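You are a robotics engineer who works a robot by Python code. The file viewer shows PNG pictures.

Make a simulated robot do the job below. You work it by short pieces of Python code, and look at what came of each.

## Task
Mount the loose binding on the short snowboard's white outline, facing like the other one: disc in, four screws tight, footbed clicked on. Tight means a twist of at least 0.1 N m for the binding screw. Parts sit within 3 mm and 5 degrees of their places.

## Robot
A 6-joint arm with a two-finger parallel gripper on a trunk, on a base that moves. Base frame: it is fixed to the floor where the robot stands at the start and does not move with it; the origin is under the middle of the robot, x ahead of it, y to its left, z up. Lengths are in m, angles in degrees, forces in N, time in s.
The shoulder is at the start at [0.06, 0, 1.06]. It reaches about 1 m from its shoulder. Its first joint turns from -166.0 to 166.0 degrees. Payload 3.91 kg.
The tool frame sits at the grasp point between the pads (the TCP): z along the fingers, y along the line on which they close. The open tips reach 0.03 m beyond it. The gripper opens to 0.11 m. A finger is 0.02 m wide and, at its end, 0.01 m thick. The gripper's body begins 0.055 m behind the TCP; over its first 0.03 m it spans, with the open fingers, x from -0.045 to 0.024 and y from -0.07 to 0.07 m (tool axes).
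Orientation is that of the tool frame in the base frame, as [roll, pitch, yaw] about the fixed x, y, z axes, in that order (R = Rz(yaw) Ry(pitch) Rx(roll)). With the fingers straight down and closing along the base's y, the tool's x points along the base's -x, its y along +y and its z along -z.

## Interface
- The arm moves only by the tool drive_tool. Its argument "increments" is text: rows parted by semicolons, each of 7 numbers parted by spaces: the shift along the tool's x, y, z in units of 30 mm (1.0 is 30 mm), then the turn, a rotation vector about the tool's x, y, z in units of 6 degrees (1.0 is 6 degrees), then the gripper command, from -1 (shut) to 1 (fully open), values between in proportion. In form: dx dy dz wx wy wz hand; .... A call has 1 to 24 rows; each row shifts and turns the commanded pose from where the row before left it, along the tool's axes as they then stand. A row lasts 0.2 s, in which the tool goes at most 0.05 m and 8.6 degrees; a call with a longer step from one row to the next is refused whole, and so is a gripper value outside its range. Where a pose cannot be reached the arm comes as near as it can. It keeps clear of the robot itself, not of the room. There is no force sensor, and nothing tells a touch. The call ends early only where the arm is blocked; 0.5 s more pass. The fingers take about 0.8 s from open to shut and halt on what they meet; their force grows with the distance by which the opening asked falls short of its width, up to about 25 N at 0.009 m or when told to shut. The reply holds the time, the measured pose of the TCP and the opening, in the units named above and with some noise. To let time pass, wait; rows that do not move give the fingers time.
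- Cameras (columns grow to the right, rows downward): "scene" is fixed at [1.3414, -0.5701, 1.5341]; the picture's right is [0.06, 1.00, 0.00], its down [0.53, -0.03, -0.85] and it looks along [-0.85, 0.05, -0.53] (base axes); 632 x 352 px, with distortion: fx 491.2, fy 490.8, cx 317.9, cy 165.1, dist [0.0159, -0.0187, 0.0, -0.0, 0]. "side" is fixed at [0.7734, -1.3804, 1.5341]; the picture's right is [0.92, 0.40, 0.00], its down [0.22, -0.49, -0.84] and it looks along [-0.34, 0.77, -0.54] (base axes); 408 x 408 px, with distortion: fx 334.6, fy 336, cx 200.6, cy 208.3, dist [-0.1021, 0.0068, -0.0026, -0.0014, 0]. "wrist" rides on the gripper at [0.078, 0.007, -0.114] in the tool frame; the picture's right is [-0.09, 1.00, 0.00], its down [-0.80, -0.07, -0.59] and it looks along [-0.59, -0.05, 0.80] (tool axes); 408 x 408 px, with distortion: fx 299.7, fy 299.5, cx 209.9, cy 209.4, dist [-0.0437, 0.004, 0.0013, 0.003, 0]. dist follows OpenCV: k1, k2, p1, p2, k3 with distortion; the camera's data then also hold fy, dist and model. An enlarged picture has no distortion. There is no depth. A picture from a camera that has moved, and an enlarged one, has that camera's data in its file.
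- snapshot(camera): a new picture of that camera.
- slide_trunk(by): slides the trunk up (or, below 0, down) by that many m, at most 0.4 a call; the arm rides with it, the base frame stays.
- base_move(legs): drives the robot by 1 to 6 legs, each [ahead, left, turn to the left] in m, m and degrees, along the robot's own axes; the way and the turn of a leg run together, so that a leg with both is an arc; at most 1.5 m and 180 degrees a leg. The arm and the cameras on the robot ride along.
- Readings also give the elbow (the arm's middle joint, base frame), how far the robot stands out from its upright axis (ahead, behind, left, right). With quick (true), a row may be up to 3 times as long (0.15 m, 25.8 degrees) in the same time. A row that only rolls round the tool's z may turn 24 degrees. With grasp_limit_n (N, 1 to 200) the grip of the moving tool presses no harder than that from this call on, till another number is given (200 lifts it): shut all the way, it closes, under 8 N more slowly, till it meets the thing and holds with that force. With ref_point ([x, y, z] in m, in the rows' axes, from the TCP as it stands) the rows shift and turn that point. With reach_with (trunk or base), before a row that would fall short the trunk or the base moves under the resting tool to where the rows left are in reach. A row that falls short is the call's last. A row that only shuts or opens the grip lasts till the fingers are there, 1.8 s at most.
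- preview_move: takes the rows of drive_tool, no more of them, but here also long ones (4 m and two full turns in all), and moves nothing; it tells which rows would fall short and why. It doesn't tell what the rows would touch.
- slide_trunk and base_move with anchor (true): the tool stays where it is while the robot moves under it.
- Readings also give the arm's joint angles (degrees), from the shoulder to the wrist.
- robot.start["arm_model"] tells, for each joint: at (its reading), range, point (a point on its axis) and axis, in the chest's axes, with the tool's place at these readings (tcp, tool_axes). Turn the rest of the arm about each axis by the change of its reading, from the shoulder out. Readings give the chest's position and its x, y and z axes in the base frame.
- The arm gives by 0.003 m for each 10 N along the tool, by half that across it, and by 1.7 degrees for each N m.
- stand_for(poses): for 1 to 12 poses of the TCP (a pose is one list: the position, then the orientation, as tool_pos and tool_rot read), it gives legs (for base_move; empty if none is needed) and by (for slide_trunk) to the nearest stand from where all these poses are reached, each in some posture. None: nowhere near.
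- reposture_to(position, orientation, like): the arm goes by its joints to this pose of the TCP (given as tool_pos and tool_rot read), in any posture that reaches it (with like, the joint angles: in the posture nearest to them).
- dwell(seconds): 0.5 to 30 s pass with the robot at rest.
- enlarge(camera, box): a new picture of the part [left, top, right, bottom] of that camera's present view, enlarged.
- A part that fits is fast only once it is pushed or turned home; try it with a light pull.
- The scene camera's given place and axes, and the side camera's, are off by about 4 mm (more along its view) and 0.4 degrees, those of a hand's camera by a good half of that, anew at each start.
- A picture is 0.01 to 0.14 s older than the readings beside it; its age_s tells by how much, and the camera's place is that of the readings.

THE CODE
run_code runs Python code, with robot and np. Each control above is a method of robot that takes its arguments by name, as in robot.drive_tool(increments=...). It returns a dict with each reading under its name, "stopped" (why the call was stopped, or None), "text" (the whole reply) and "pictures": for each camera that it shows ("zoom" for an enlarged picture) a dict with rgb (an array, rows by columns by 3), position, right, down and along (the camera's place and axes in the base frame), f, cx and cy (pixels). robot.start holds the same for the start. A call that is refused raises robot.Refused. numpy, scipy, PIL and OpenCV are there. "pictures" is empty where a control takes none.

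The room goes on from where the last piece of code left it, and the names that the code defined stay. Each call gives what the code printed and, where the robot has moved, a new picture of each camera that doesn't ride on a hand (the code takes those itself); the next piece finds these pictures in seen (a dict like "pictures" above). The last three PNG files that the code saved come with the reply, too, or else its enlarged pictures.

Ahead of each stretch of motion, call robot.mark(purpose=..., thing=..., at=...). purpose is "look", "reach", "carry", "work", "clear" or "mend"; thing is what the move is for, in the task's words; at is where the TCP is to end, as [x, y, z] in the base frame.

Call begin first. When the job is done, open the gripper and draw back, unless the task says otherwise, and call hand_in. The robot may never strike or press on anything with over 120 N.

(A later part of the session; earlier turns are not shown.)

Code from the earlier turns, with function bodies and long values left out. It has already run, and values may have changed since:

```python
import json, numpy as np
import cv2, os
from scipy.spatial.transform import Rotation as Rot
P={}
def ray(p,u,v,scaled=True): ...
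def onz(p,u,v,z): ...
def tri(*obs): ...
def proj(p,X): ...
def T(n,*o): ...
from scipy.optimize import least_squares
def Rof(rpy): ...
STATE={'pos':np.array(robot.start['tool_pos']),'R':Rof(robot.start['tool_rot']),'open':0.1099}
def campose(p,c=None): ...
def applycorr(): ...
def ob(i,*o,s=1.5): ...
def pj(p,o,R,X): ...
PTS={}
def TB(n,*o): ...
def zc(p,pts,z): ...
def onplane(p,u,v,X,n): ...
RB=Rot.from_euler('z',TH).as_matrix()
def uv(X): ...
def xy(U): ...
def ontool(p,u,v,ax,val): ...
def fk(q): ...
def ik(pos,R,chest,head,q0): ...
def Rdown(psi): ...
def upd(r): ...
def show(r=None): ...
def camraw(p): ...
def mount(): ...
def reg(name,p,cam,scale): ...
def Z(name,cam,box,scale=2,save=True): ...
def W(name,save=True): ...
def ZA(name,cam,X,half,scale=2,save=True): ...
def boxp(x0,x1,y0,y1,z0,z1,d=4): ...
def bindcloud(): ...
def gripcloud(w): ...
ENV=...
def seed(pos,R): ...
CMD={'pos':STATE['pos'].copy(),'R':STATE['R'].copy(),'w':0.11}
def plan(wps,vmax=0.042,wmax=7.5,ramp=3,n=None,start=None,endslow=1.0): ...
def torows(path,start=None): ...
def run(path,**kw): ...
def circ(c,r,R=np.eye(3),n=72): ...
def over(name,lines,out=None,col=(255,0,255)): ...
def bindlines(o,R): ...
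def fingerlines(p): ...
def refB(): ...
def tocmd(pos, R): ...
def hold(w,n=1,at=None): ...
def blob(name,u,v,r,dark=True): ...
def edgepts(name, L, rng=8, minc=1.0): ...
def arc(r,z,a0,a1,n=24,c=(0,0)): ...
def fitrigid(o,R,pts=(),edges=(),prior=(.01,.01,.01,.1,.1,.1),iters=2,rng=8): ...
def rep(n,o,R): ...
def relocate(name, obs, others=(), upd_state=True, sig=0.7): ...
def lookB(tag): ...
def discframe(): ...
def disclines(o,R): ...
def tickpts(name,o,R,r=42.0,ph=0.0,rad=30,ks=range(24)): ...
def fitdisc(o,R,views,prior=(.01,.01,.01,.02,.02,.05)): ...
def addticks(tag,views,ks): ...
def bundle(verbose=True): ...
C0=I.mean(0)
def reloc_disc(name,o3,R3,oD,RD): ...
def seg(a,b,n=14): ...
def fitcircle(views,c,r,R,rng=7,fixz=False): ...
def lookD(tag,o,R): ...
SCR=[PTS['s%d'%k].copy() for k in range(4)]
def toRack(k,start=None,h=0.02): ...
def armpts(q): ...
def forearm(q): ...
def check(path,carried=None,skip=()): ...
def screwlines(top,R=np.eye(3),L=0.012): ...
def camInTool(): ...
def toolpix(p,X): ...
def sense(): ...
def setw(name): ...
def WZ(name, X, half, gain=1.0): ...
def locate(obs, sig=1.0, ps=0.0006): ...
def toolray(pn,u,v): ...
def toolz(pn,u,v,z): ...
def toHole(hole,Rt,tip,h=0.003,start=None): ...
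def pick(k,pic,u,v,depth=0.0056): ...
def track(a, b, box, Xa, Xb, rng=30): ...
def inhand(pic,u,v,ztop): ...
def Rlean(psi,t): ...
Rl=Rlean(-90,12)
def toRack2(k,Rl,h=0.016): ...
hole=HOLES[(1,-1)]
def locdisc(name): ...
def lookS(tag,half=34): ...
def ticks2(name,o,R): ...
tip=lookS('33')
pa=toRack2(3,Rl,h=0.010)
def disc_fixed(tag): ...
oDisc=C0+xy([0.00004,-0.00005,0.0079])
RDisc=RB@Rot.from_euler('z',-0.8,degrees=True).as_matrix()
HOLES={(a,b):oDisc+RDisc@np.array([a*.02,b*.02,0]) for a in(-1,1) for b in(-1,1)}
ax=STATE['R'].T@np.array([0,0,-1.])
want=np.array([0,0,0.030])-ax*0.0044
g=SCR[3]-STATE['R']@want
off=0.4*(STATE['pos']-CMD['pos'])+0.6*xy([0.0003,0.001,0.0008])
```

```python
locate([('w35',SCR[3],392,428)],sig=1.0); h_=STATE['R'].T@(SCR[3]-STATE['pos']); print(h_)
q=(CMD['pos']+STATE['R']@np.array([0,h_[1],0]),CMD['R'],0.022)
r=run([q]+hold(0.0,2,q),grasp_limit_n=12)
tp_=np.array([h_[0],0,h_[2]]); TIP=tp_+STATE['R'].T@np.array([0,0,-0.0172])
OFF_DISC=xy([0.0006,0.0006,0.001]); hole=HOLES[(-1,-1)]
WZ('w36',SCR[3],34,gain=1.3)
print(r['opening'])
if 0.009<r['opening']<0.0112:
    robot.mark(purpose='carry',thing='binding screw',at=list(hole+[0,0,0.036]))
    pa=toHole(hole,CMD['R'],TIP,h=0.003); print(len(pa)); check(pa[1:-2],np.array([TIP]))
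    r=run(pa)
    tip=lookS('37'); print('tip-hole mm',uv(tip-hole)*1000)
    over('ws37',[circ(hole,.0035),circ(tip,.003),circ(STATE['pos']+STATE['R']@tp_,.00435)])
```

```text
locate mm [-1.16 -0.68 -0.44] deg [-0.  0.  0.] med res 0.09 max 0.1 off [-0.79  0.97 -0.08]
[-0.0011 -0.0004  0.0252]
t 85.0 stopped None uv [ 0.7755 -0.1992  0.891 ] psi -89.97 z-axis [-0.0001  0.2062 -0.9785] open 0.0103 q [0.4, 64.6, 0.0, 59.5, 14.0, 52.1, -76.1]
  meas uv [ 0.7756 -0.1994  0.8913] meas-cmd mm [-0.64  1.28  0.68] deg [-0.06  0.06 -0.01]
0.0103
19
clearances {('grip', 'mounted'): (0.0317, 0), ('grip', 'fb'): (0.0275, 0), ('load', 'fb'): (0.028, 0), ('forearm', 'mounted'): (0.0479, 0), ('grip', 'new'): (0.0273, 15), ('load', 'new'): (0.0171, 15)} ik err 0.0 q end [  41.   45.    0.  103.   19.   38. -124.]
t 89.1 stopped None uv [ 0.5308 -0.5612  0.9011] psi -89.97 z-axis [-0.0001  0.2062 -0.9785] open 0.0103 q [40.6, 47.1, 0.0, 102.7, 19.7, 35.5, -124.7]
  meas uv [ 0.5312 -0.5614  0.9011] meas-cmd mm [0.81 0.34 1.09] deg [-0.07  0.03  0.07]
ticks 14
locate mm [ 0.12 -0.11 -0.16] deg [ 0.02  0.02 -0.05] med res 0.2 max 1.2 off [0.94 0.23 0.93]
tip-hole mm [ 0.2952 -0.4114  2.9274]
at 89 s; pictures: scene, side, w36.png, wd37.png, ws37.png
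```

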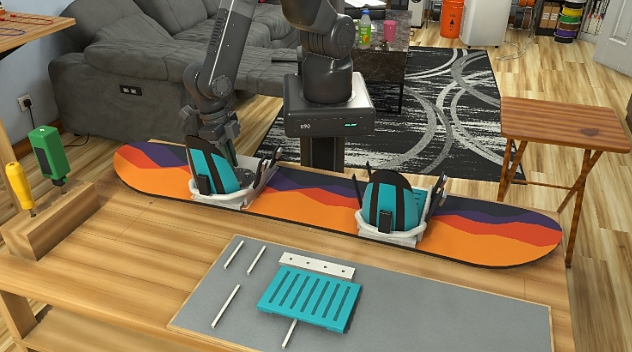

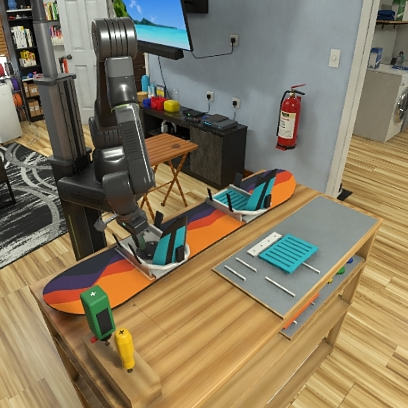

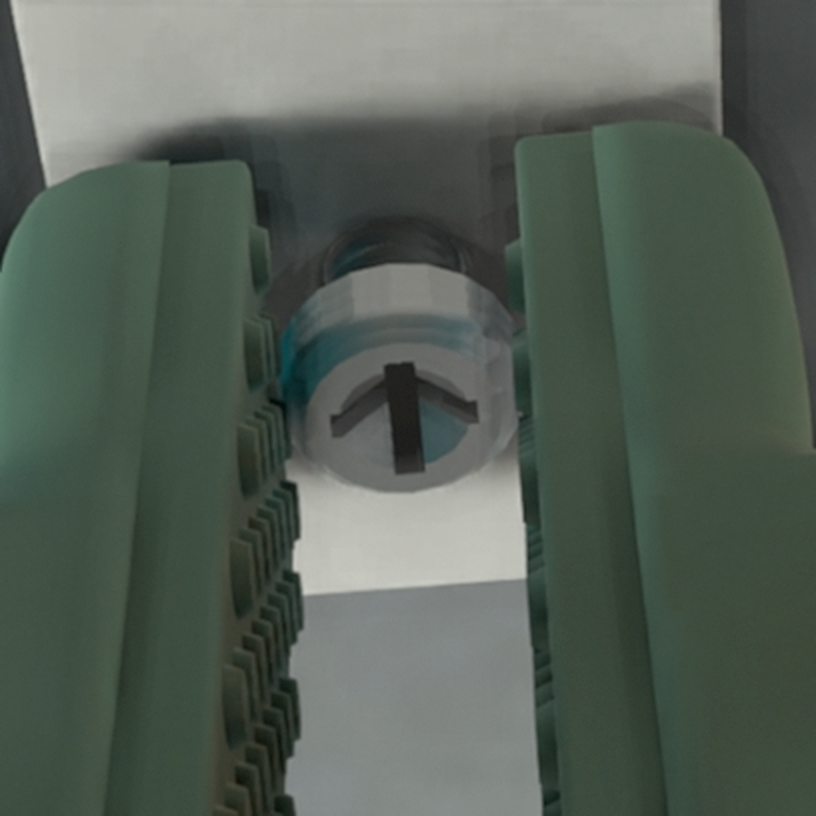

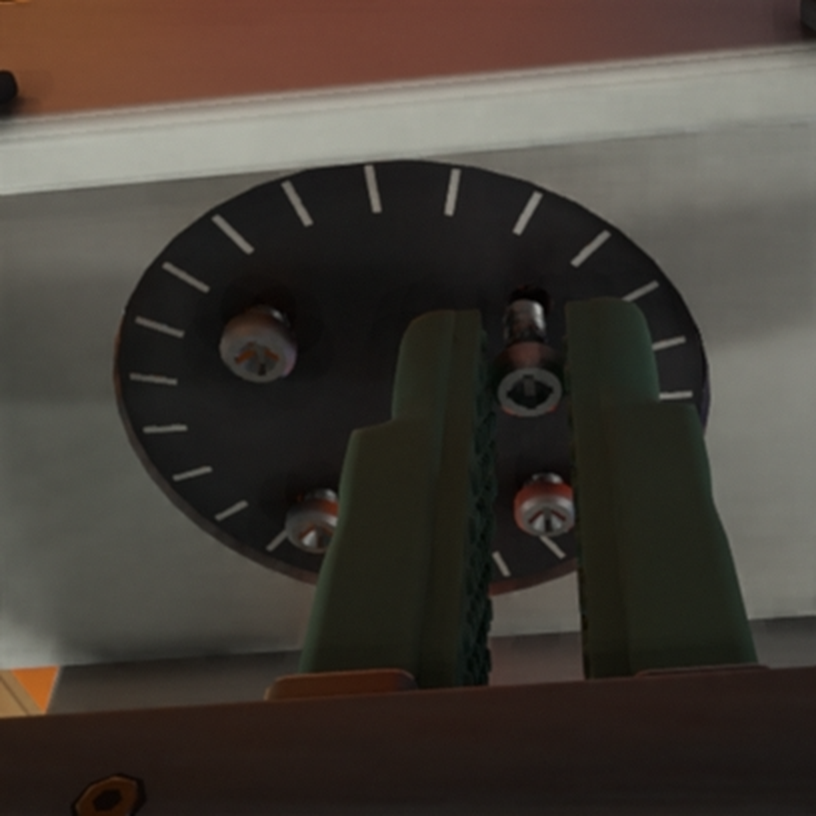

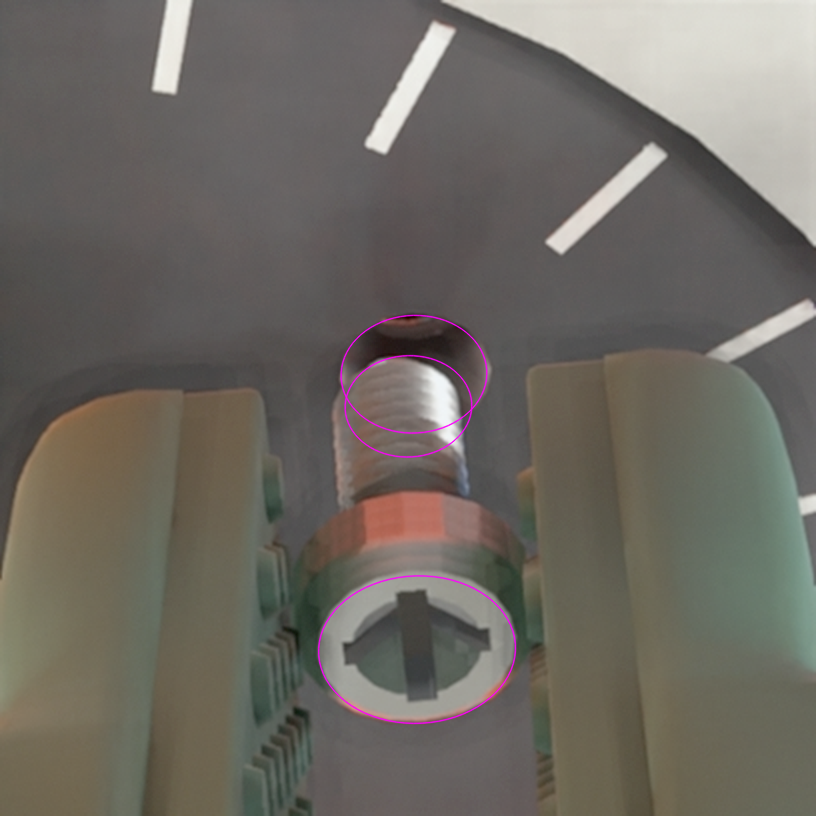

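```python
TIP=TIP+[0,-0.0005,0]
d=xy([-0.0005,0.0,0])
r=run(plan([(CMD['pos']+d+[0,0,-0.002],None,0.0),(CMD['pos']+d+[0,0,-0.0094],None,0.0)],n=4,ramp=1))
tip=lookS('38'); print('tip-hole',uv(tip-hole)*1000,'tip-insert',uv(tip-PTS['i0'])*1000)
over('ws38',[circ(hole,.0035),circ(tip,.003),circ(STATE['pos']+STATE['R']@tp_,.00435)])
```

```text
t 90.4 stopped None uv [ 0.5306 -0.5616  0.8905] psi -89.97 z-axis [-0.0019  0.2062 -0.9785] open 0.0103 q [40.6, 48.5, 0.0, 102.6, 20.3, 34.3, -125.4]
  meas uv [ 0.5304 -0.5616  0.8909] meas-cmd mm [0.54 0.22 0.29] deg [-0.11  0.04  0.06]
ticks 13
locate mm [ 0.52  0.76 -0.04] deg [ 0.04  0.03 -0.09] med res 0.26 max 1.8 off [1.06 0.97 0.24]
tip-hole [ 0.4078  0.3223 -7.1632] tip-insert [0.1477 0.6668 0.7442]
at 90 s; pictures: scene, side, wd38.png, ws38.png
```

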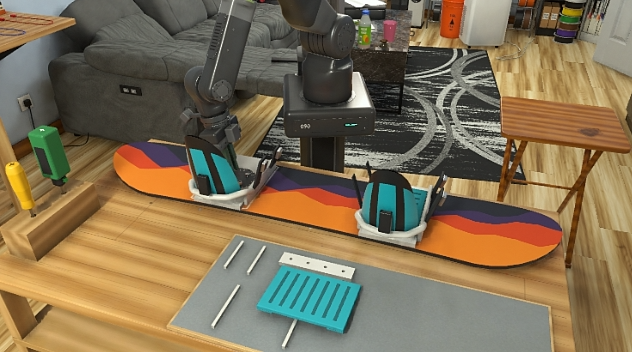

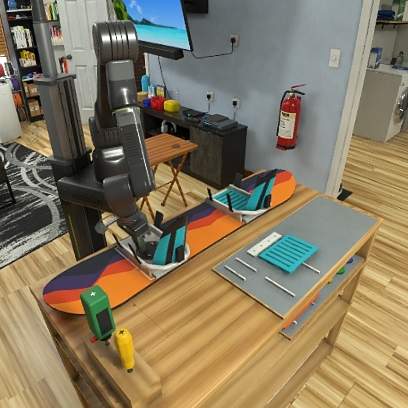

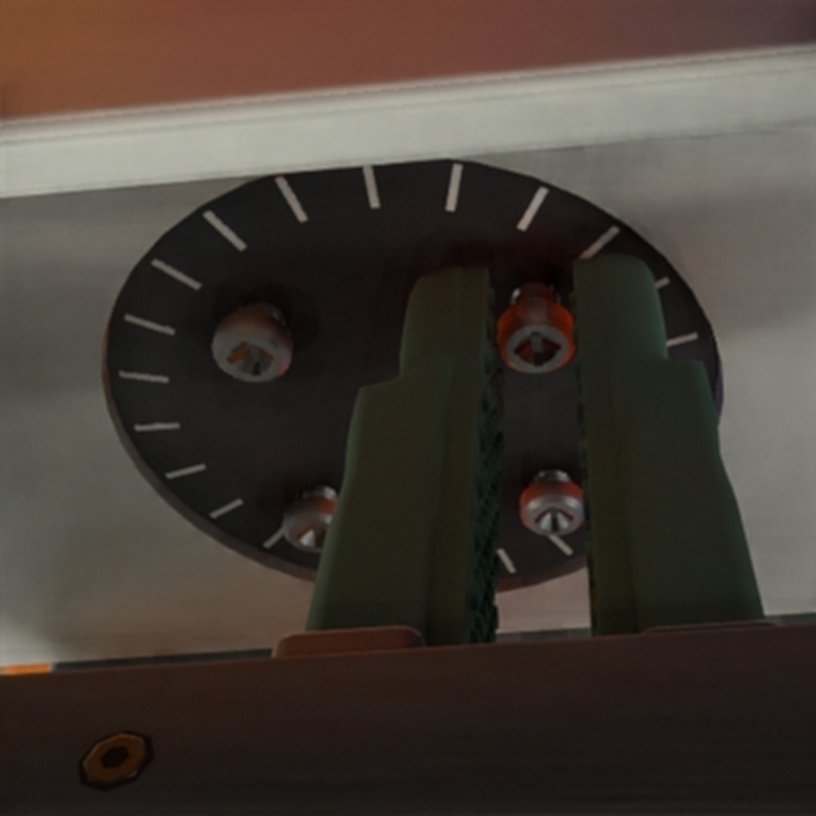

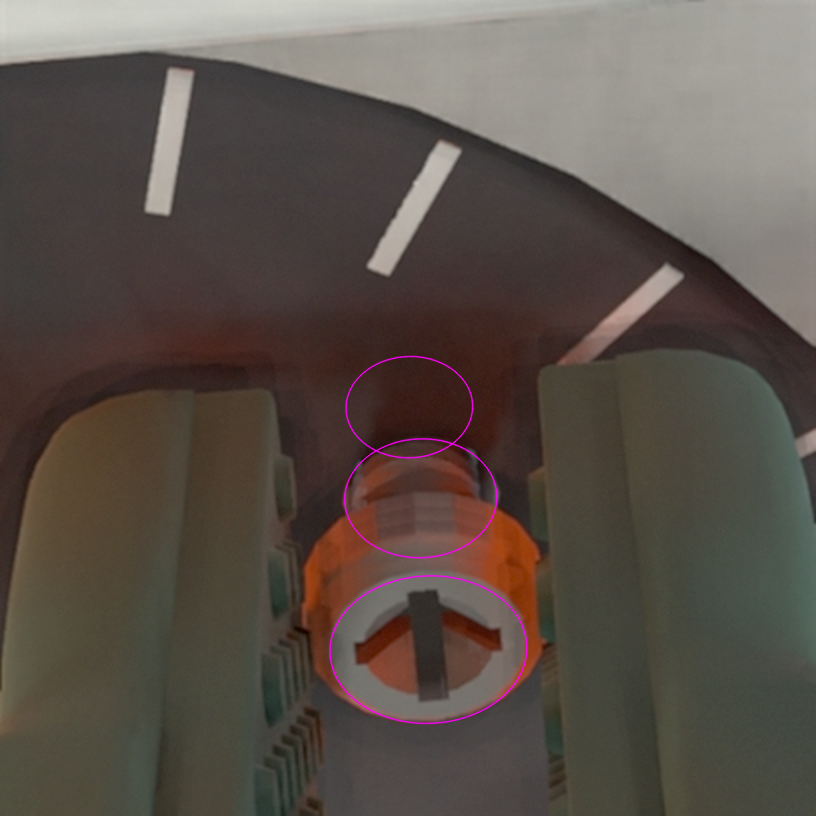

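```python
pa=plan([(CMD['pos']+xy([0.0,-0.0005,0.0]),None,0.0)],n=1,ramp=1)
r=run(pa+hold(0.018,1,pa[-1]))
tip=lookS('39'); over('ws39',[circ(PTS['i0']+[0,0,0.01585],.00435)]); os.remove('wd39.png')
ZA('sc_dr','scene',PTS['gt']-[0,0,0.085],62); ZA('sd_dr','side',PTS['gt']-[0,0,0.07],38)
print(uv(PTS['gt']),uv(PTS['gh']))
```

```text
t 91.2 stopped None uv [ 0.5302 -0.563   0.893 ] psi -89.97 z-axis [-0.0019  0.2079 -0.9781] open 0.018 q [40.7, 48.4, 0.0, 102.6, 20.3, 34.6, -125.4]
  meas uv [ 0.5306 -0.5629  0.8929] meas-cmd mm [ 0.74 -0.59  2.31] deg [0.01 0.12 0.09]
ticks 14
locate mm [ 0.17  1.39 -1.07] deg [ 0.01  0.06 -0.44] med res 0.3 max 1.9 off [0.9  0.8  1.24]
[ 0.7938 -0.8284  1.066 ] [ 0.7932 -0.8272  0.9096]
at 91 s; pictures: scene, side, ws39.png, sc_dr.png, sd_dr.png
```

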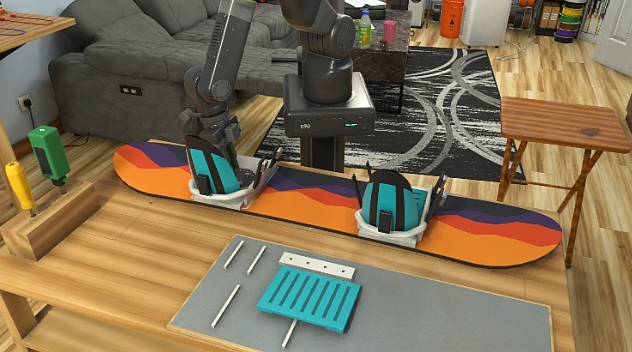

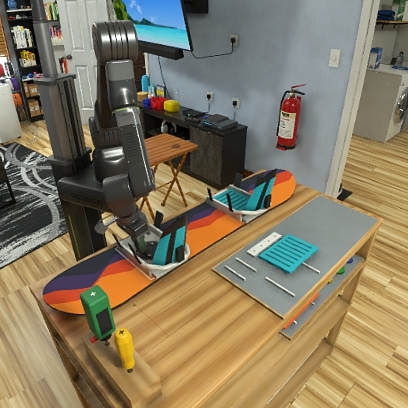

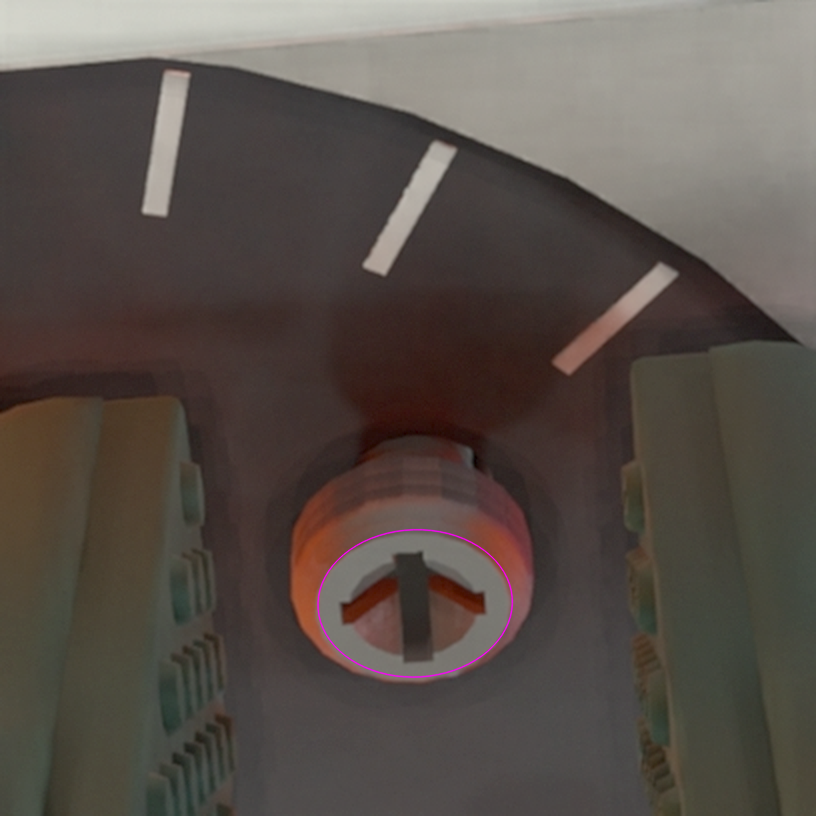

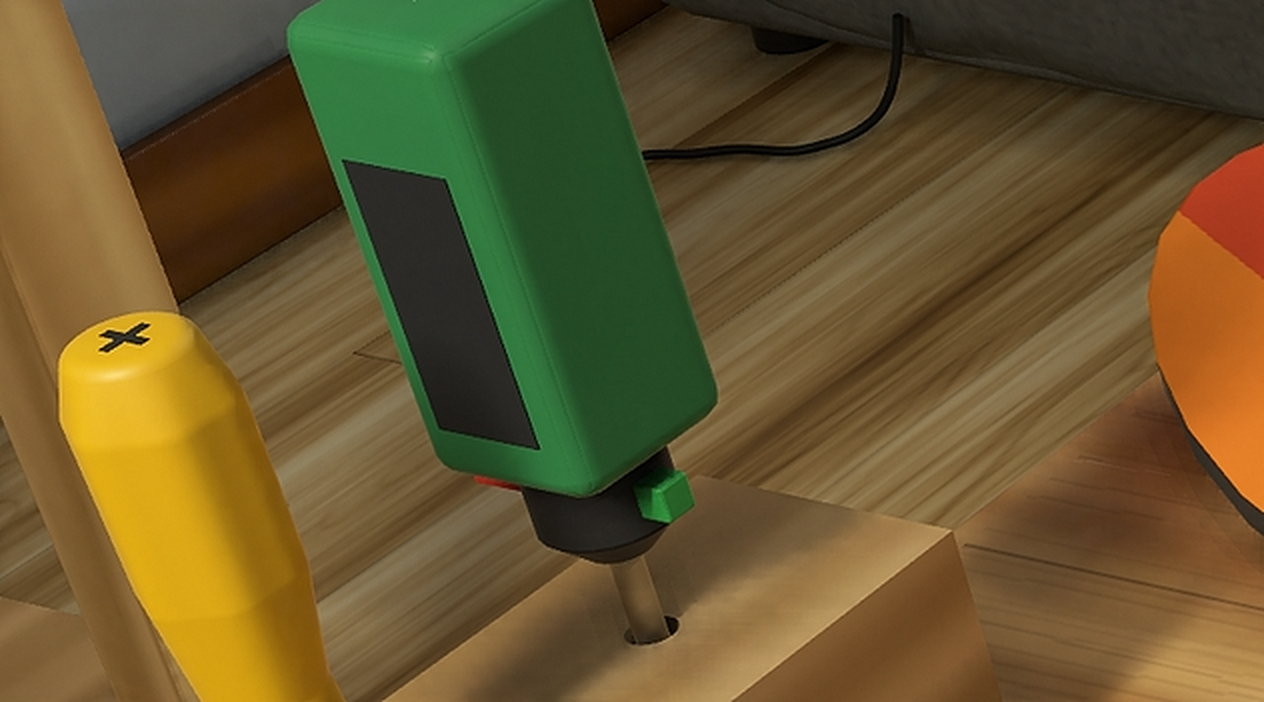

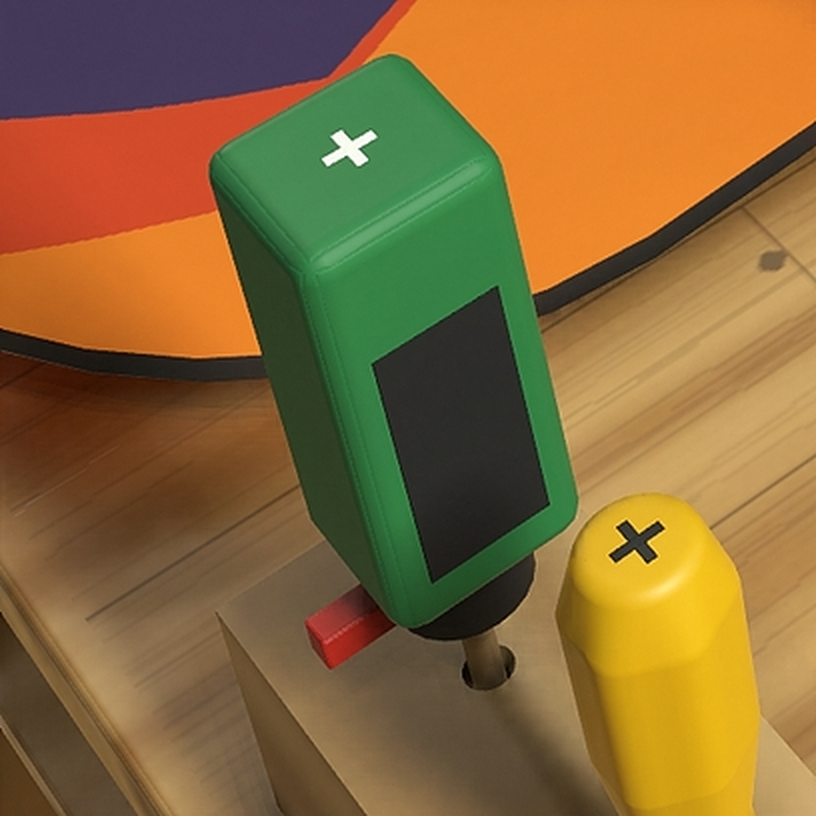

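```python
pn=[uv(tri(('sc_dr',*a),('sd_dr',*b))[0]) for a,b in(((343,160),(372,365)),((447,180),(498,286)),((540,450),(549,504)),((437,430),(430,583)))]
for x in pn: print(x)
gt=uv(PTS['gt']); gh=uv(PTS['gh'])
e1=(pn[1]-pn[0]+pn[2]-pn[3])/2; e2=(pn[0]-pn[3]+pn[1]-pn[2])/2; print('panel w,h',np.linalg.norm(e1),np.linalg.norm(e2),'yaw',np.degrees(np.arctan2(-e1[0],e1[1])),'axis',e2/np.linalg.norm(e2),(gt-gh)/np.linalg.norm(gt-gh))
for n,pts in(('sd_dr',[(210,168),(393,53),(500,160),(310,272)]),):
    print([((uv(onz(n,a,b,gt[2]-0.002))-gt)*1000).round(1) for a,b in pts])
for nm,a,b in(('body bottom',(588,497),(578,520)),('red end',(475,480),(306,622))): X,e=tri(('sc_dr',*a),('sd_dr',*b)); print(nm,(uv(X)-gt)*1000,e)
dz=(gt-gh)/np.linalg.norm(gt-gh); yaw=np.arctan2(-e1[0],e1[1]); dx=np.array([np.cos(yaw),np.sin(yaw),0]); dx-=dz*(dx@dz); dx/=np.linalg.norm(dx); RDr=RB@np.array([dx,np.cross(dz,dx),dz]).T; oDr=PTS['gt'].copy()
def drvlines(o,R,L=0.19):
    f=lambda Q:np.array(Q)/1000@R.T+o; a,b=23,21
    return [f([(a,b,z),(a,-b,z),(-a,-b,z),(-a,b,z),(a,b,z)]) for z in(0,-110)]+[f([(sa*a,sb*b,0),(sa*a,sb*b,-110)]) for sa in(-1,1) for sb in(-1,1)]+[f([(0,0,0),(0,0,-L*1000)])]
for n in('sc_dr','sd_dr'): over(n,drvlines(oDr,RDr))
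```

```text
[ 0.8145 -0.8411  1.0354]
[ 0.8143 -0.815   1.0355]
[ 0.8145 -0.8147  0.9718]
[ 0.8147 -0.8409  0.9717]
panel w,h 0.026114638325455283 0.06367565364270289 yaw 0.5232047781440391 axis [-0.0025 -0.0042  1.    ] [ 0.004  -0.0077  1.    ]
[array([-15.4, -20.3,  -2. ]), array([-18.3,  18.3,  -2. ]), array([19.6, 19.2, -2. ]), array([ 19.6, -18.7,  -2. ])]
body bottom [  18.4713   19.5425 -106.2134] [0.1, 0.1]
red end [  -1.1874  -30.0506 -119.1777] [5.2, 5.2]
at 91 s; pictures: sc_dr.png, sd_dr.png
```

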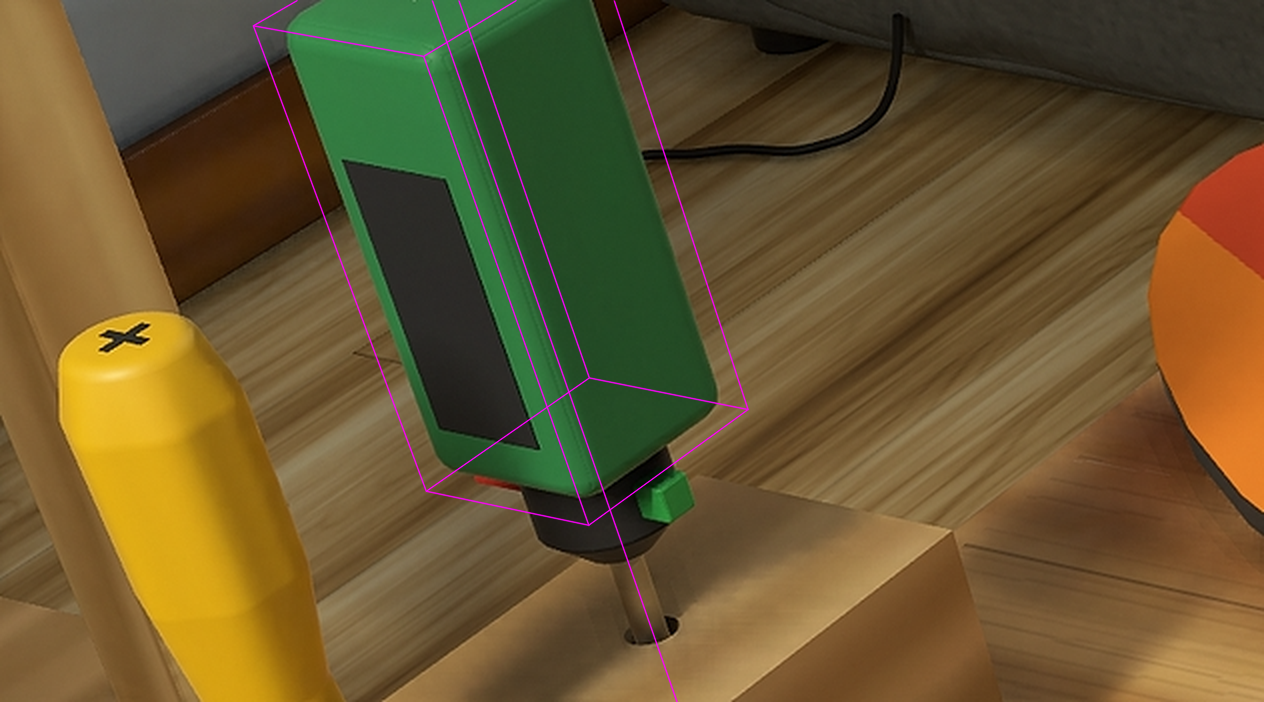

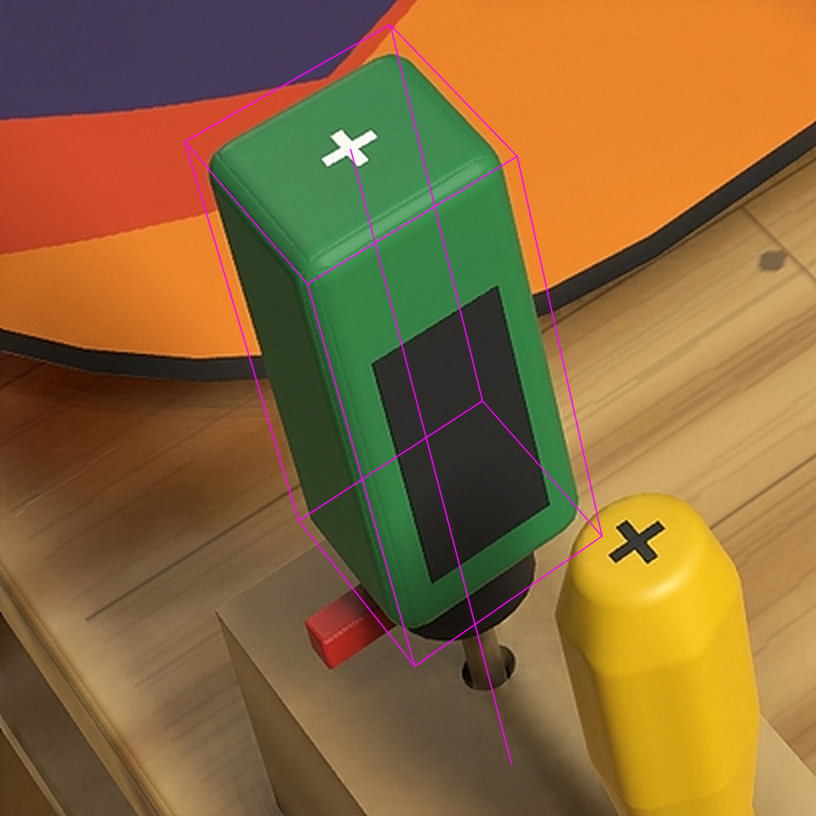

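```python
dz=np.array([0.001,-0.006,1.0]); dz/=np.linalg.norm(dz); dx=np.array([np.cos(yaw),np.sin(yaw),0]); dx-=dz*(dx@dz); dx/=np.linalg.norm(dx); RDr=RB@np.array([dx,np.cross(dz,dx),dz]).T
def drvlines(o,R,L=0.19):
    f=lambda Q:np.array(Q)/1000@R.T+o; a,b=20,20
    return [f([(a,b,z),(a,-b,z),(-a,-b,z),(-a,b,z),(a,b,z)]) for z in(0,-107)]+[f([(sa*a,sb*b,0),(sa*a,sb*b,-107)]) for sa in(-1,1) for sb in(-1,1)]+[f([(0,0,0),(0,0,-L*1000)])]
ENV['drivers']=np.vstack([boxp(-20,20,-20,20,-107,0)@RDr.T+oDr,boxp(-17,17,-17,17,-125,0)@RB.T+PTS['yt']])
Rv=RDr@RB.T@Rdown(180); Gv=oDr-RDr[:,2]*0.045; print(uv(Gv))
U=uv(CMD['pos'])
pa=plan([(xy([U[0],U[1]+0.004,0.96]),None,0.018),(xy([0.54,-0.60,1.03]),Rlean(-100,8),0.03),(xy([0.63,-0.78,1.075]),Rdown(-160),0.065),(Gv+xy([-0.045,0,0.03]),Rv,0.072),(Gv+xy([0,0,0.012]),Rv,0.072)],vmax=0.04,ramp=2.5,endslow=1.5); print(len(pa)); check(pa[1:])
robot.mark(purpose='reach',thing='power driver',at=list(Gv))
r=run(pa)
W('w40'); ZA('sc_40','scene',oDr-[0,0,0.04],75); ZA('sd_40','side',oDr-[0,0,0.04],45)
for n in('sc_40','sd_40'): over(n,drvlines(oDr,RDr)+fingerlines(n))
```

```text
[ 0.7938 -0.8281  1.021 ]
20
clearances {('grip', 'new'): (0.0316, 0), ('grip', 'drivers'): (0.0157, 16)} ik err 0.0 q end [ 51.  70.   0.  24.   0.  86. -29.]
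t 95.7 stopped None uv [ 0.7942 -0.8286  1.036 ] psi -179.47 z-axis [-0.0035  0.0017 -1.    ] open 0.0723 q [50.6, 69.4, 0.0, 24.7, 0.1, 86.1, -28.5]
  meas uv [ 0.7943 -0.8275  1.0363] meas-cmd mm [0.52 0.6  3.24] deg [-0.13  0.14  0.03]
at 96 s; pictures: scene, side, w40.png, sc_40.png, sd_40.png
```

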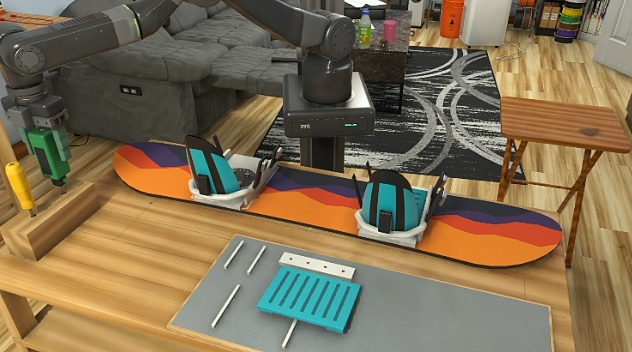

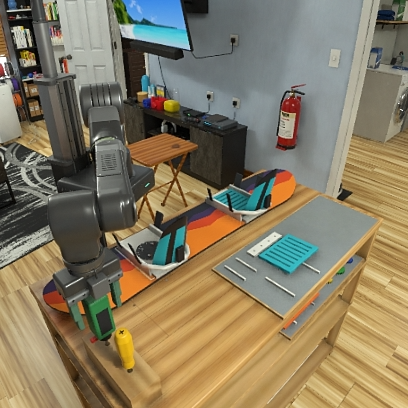

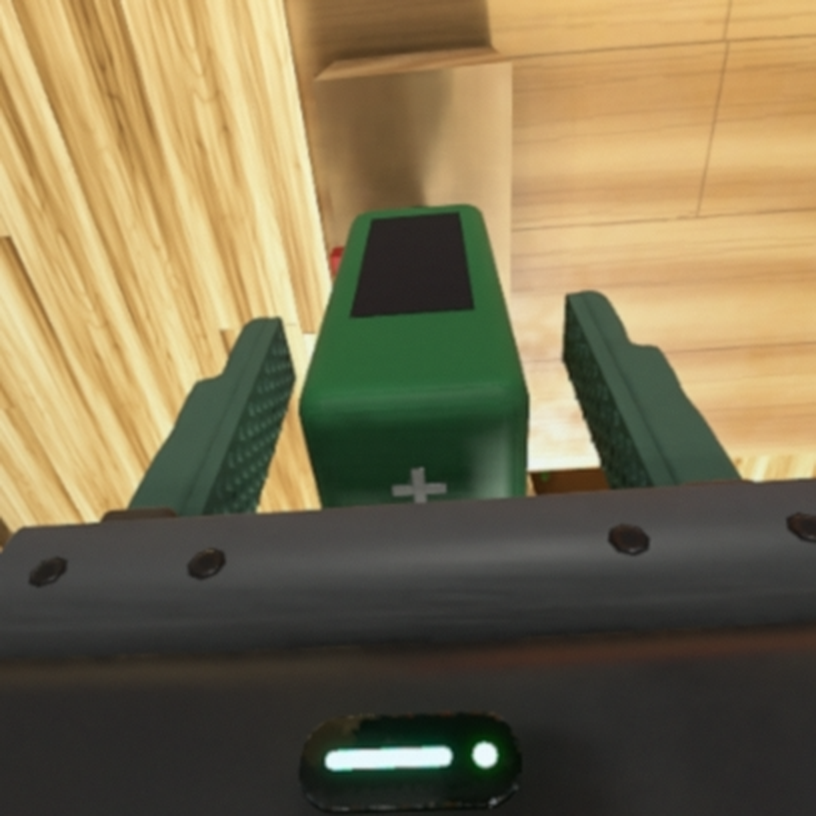

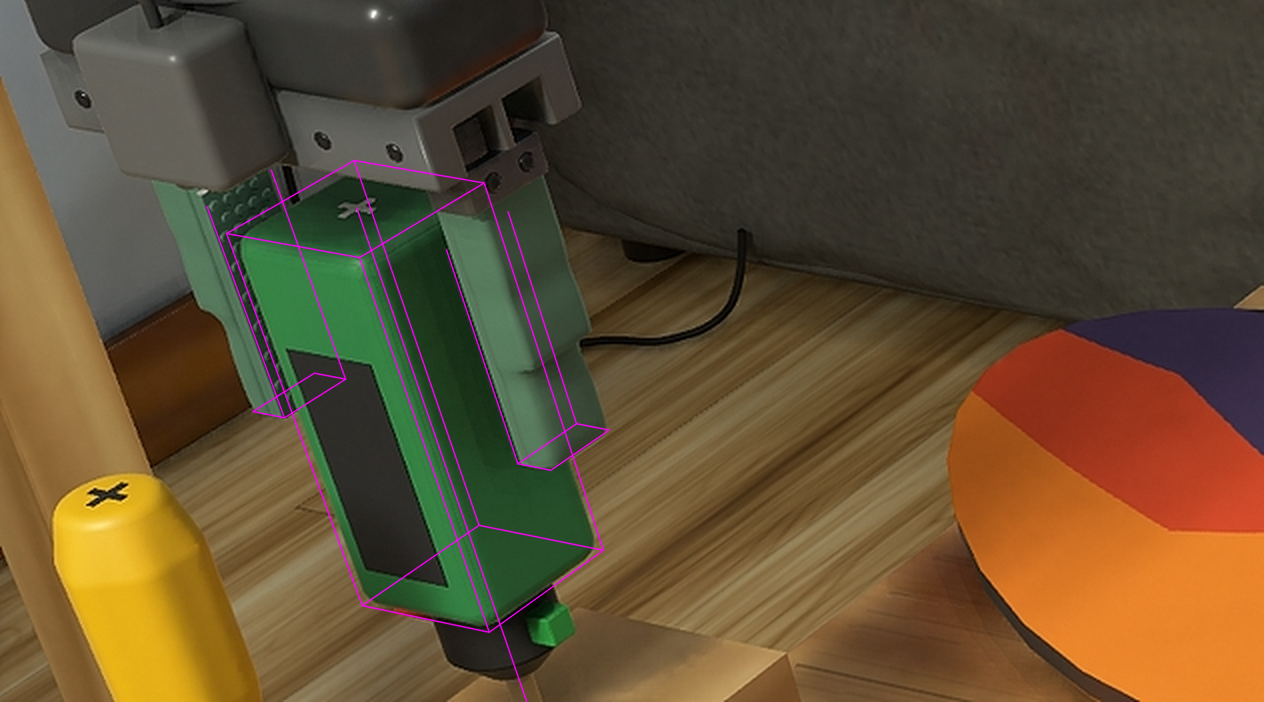

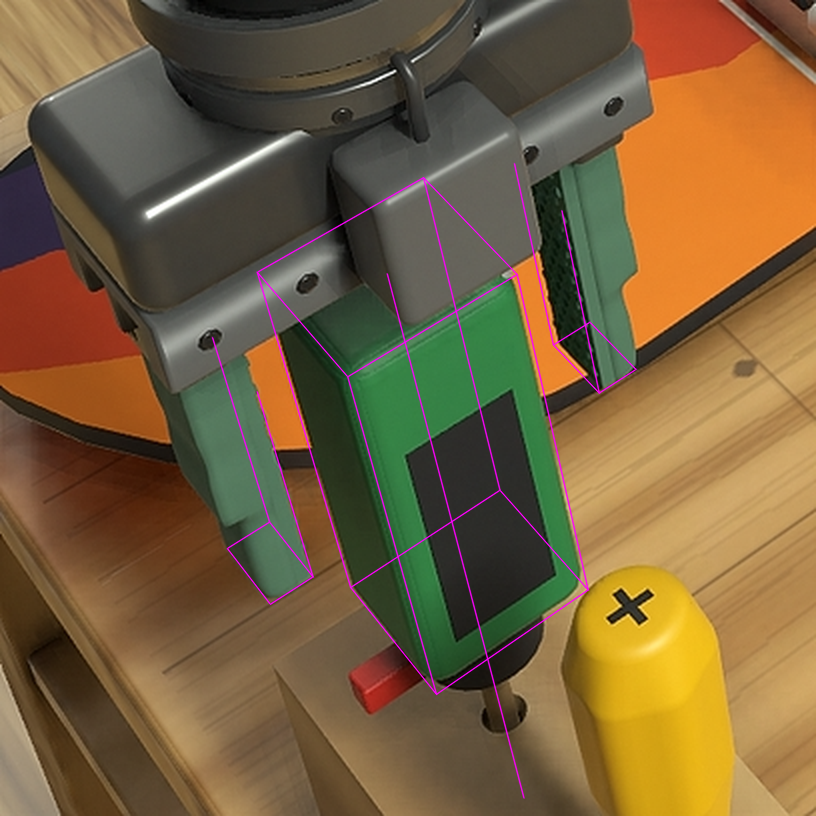

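```python
Z('w40z','wrist',[130,80,290,260],save=False); setw('w40z')
print(toolz('w40z',*(proj('w40z',oDr)),-0.0297))
ptop=P['w40']; 
p,Rc=tocmd(Gv+xy([0,0.0,-0.001]),Rv)
pa=plan([(p,Rc,0.06)],n=3,ramp=1)
r=run(pa+hold(0.0,2,pa[-1]),grasp_limit_n=200)
HV_o=STATE['R'].T@(oDr-STATE['pos']); HV_R=STATE['R'].T@RDr; print(HV_o); HOME_CMD=(CMD['pos'].copy(),CMD['R'].copy()); HOME_MEAS=(STATE['pos'].copy(),STATE['R'].copy())
W('w41'); ZA('sc_41','scene',oDr-[0,0,0.09],75); ZA('sd_41','side',oDr-[0,0,0.06],45)
for n in('sc_41','sd_41'): over(n,drvlines(oDr,RDr)+fingerlines(n))
```

```text
[ 0.0005 -0.0008 -0.0297]
t 97.8 stopped None uv [ 0.7948 -0.8285  1.0193] psi -179.37 z-axis [ 0.0017  0.0053 -1.    ] open 0.0417 q [50.6, 70.3, 0.0, 25.5, 0.2, 84.2, -28.6]
  meas uv [ 0.7949 -0.8286  1.0189] meas-cmd mm [1.63 0.07 2.07] deg [-0.15  0.01  0.13]
[ 0.001   0.0005 -0.0472]
at 98 s; pictures: scene, side, w41.png, sc_41.png, sd_41.png
```

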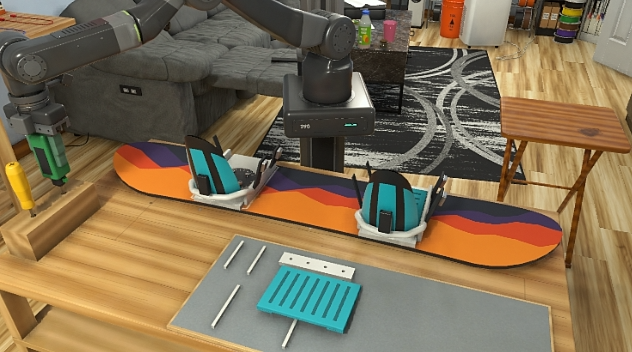

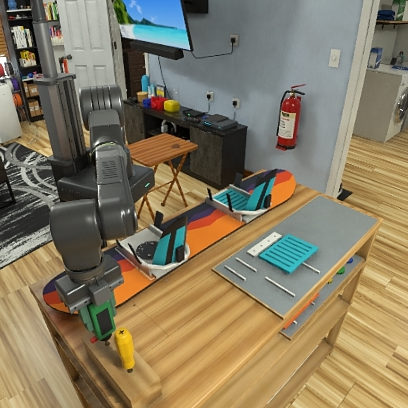

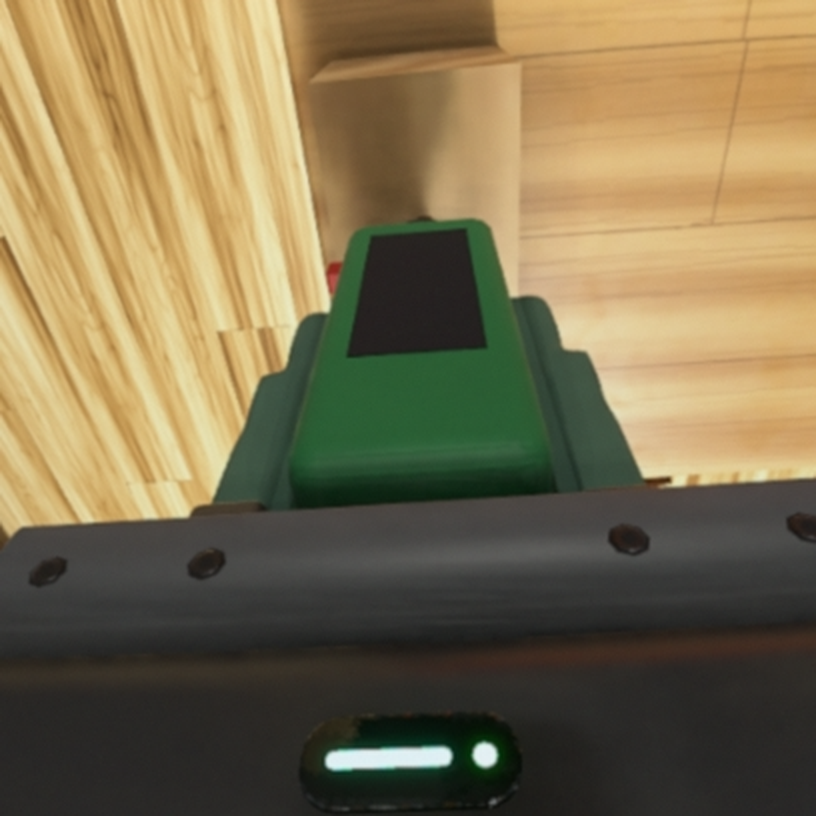

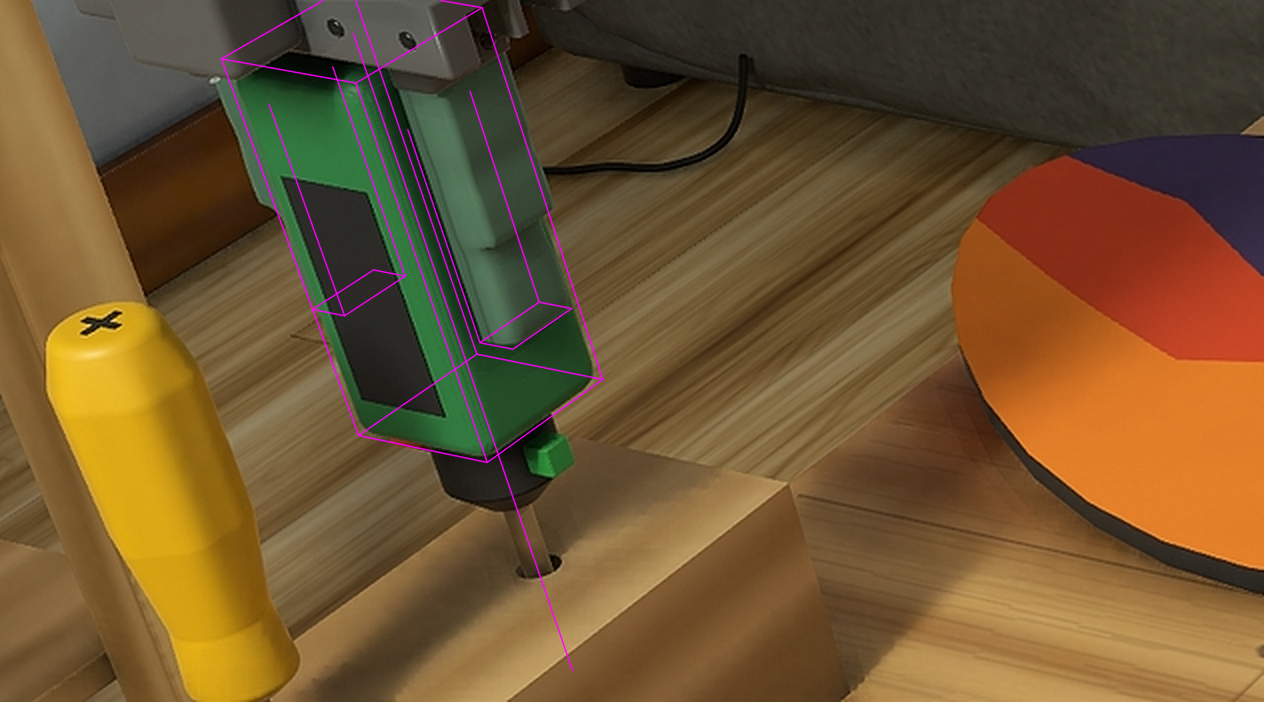

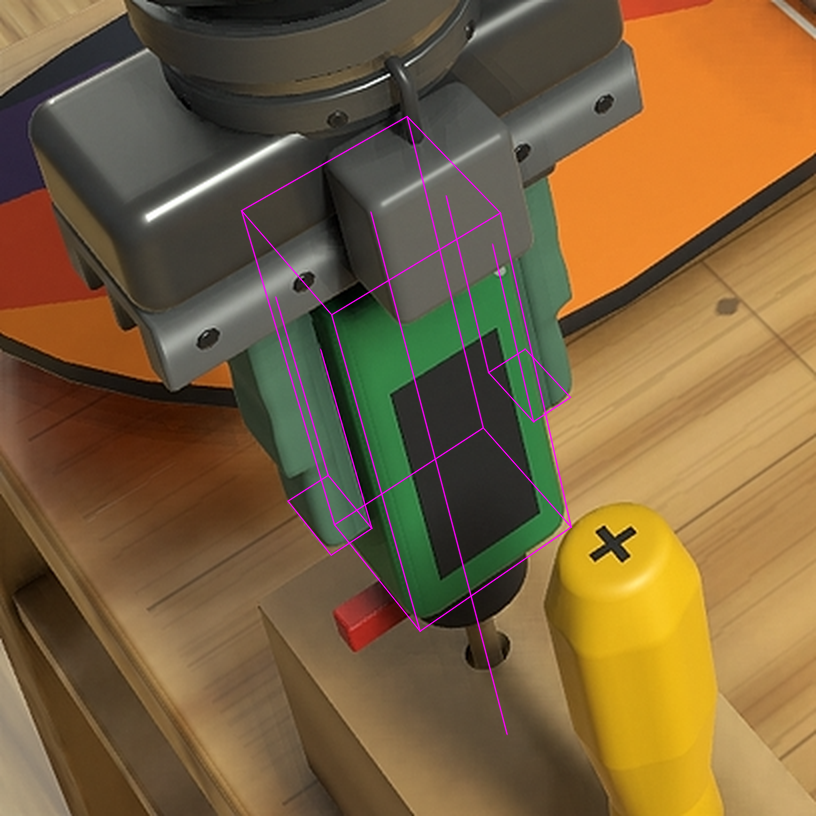

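```python
robot.mark(purpose='carry',thing='power driver',at=list(PTS['i2']+[0,0,0.18]))
r=run(plan([(CMD['pos']+[0,0,0.078],None,0.0)],vmax=0.022,ramp=1.5))
X=STATE['pos']+STATE['R']@np.array([0,0,0.13])
ZA('sc_42','scene',X,53); ZA('sd_42','side',X,34); WZ('w42',X,40)
```

```text
t 99.1 stopped None uv [ 0.7934 -0.8293  1.0977] psi -179.37 z-axis [ 0.0017  0.0053 -1.    ] open 0.0417 q [50.7, 67.4, 0.0, 18.8, 0.2, 93.7, -28.6]
  meas uv [ 0.7932 -0.8294  1.0973] meas-cmd mm [-0.08 -0.7   2.54] deg [-0.19  0.07  0.1 ]
at 99 s; pictures: scene, side, sc_42.png, sd_42.png, w42.png
```

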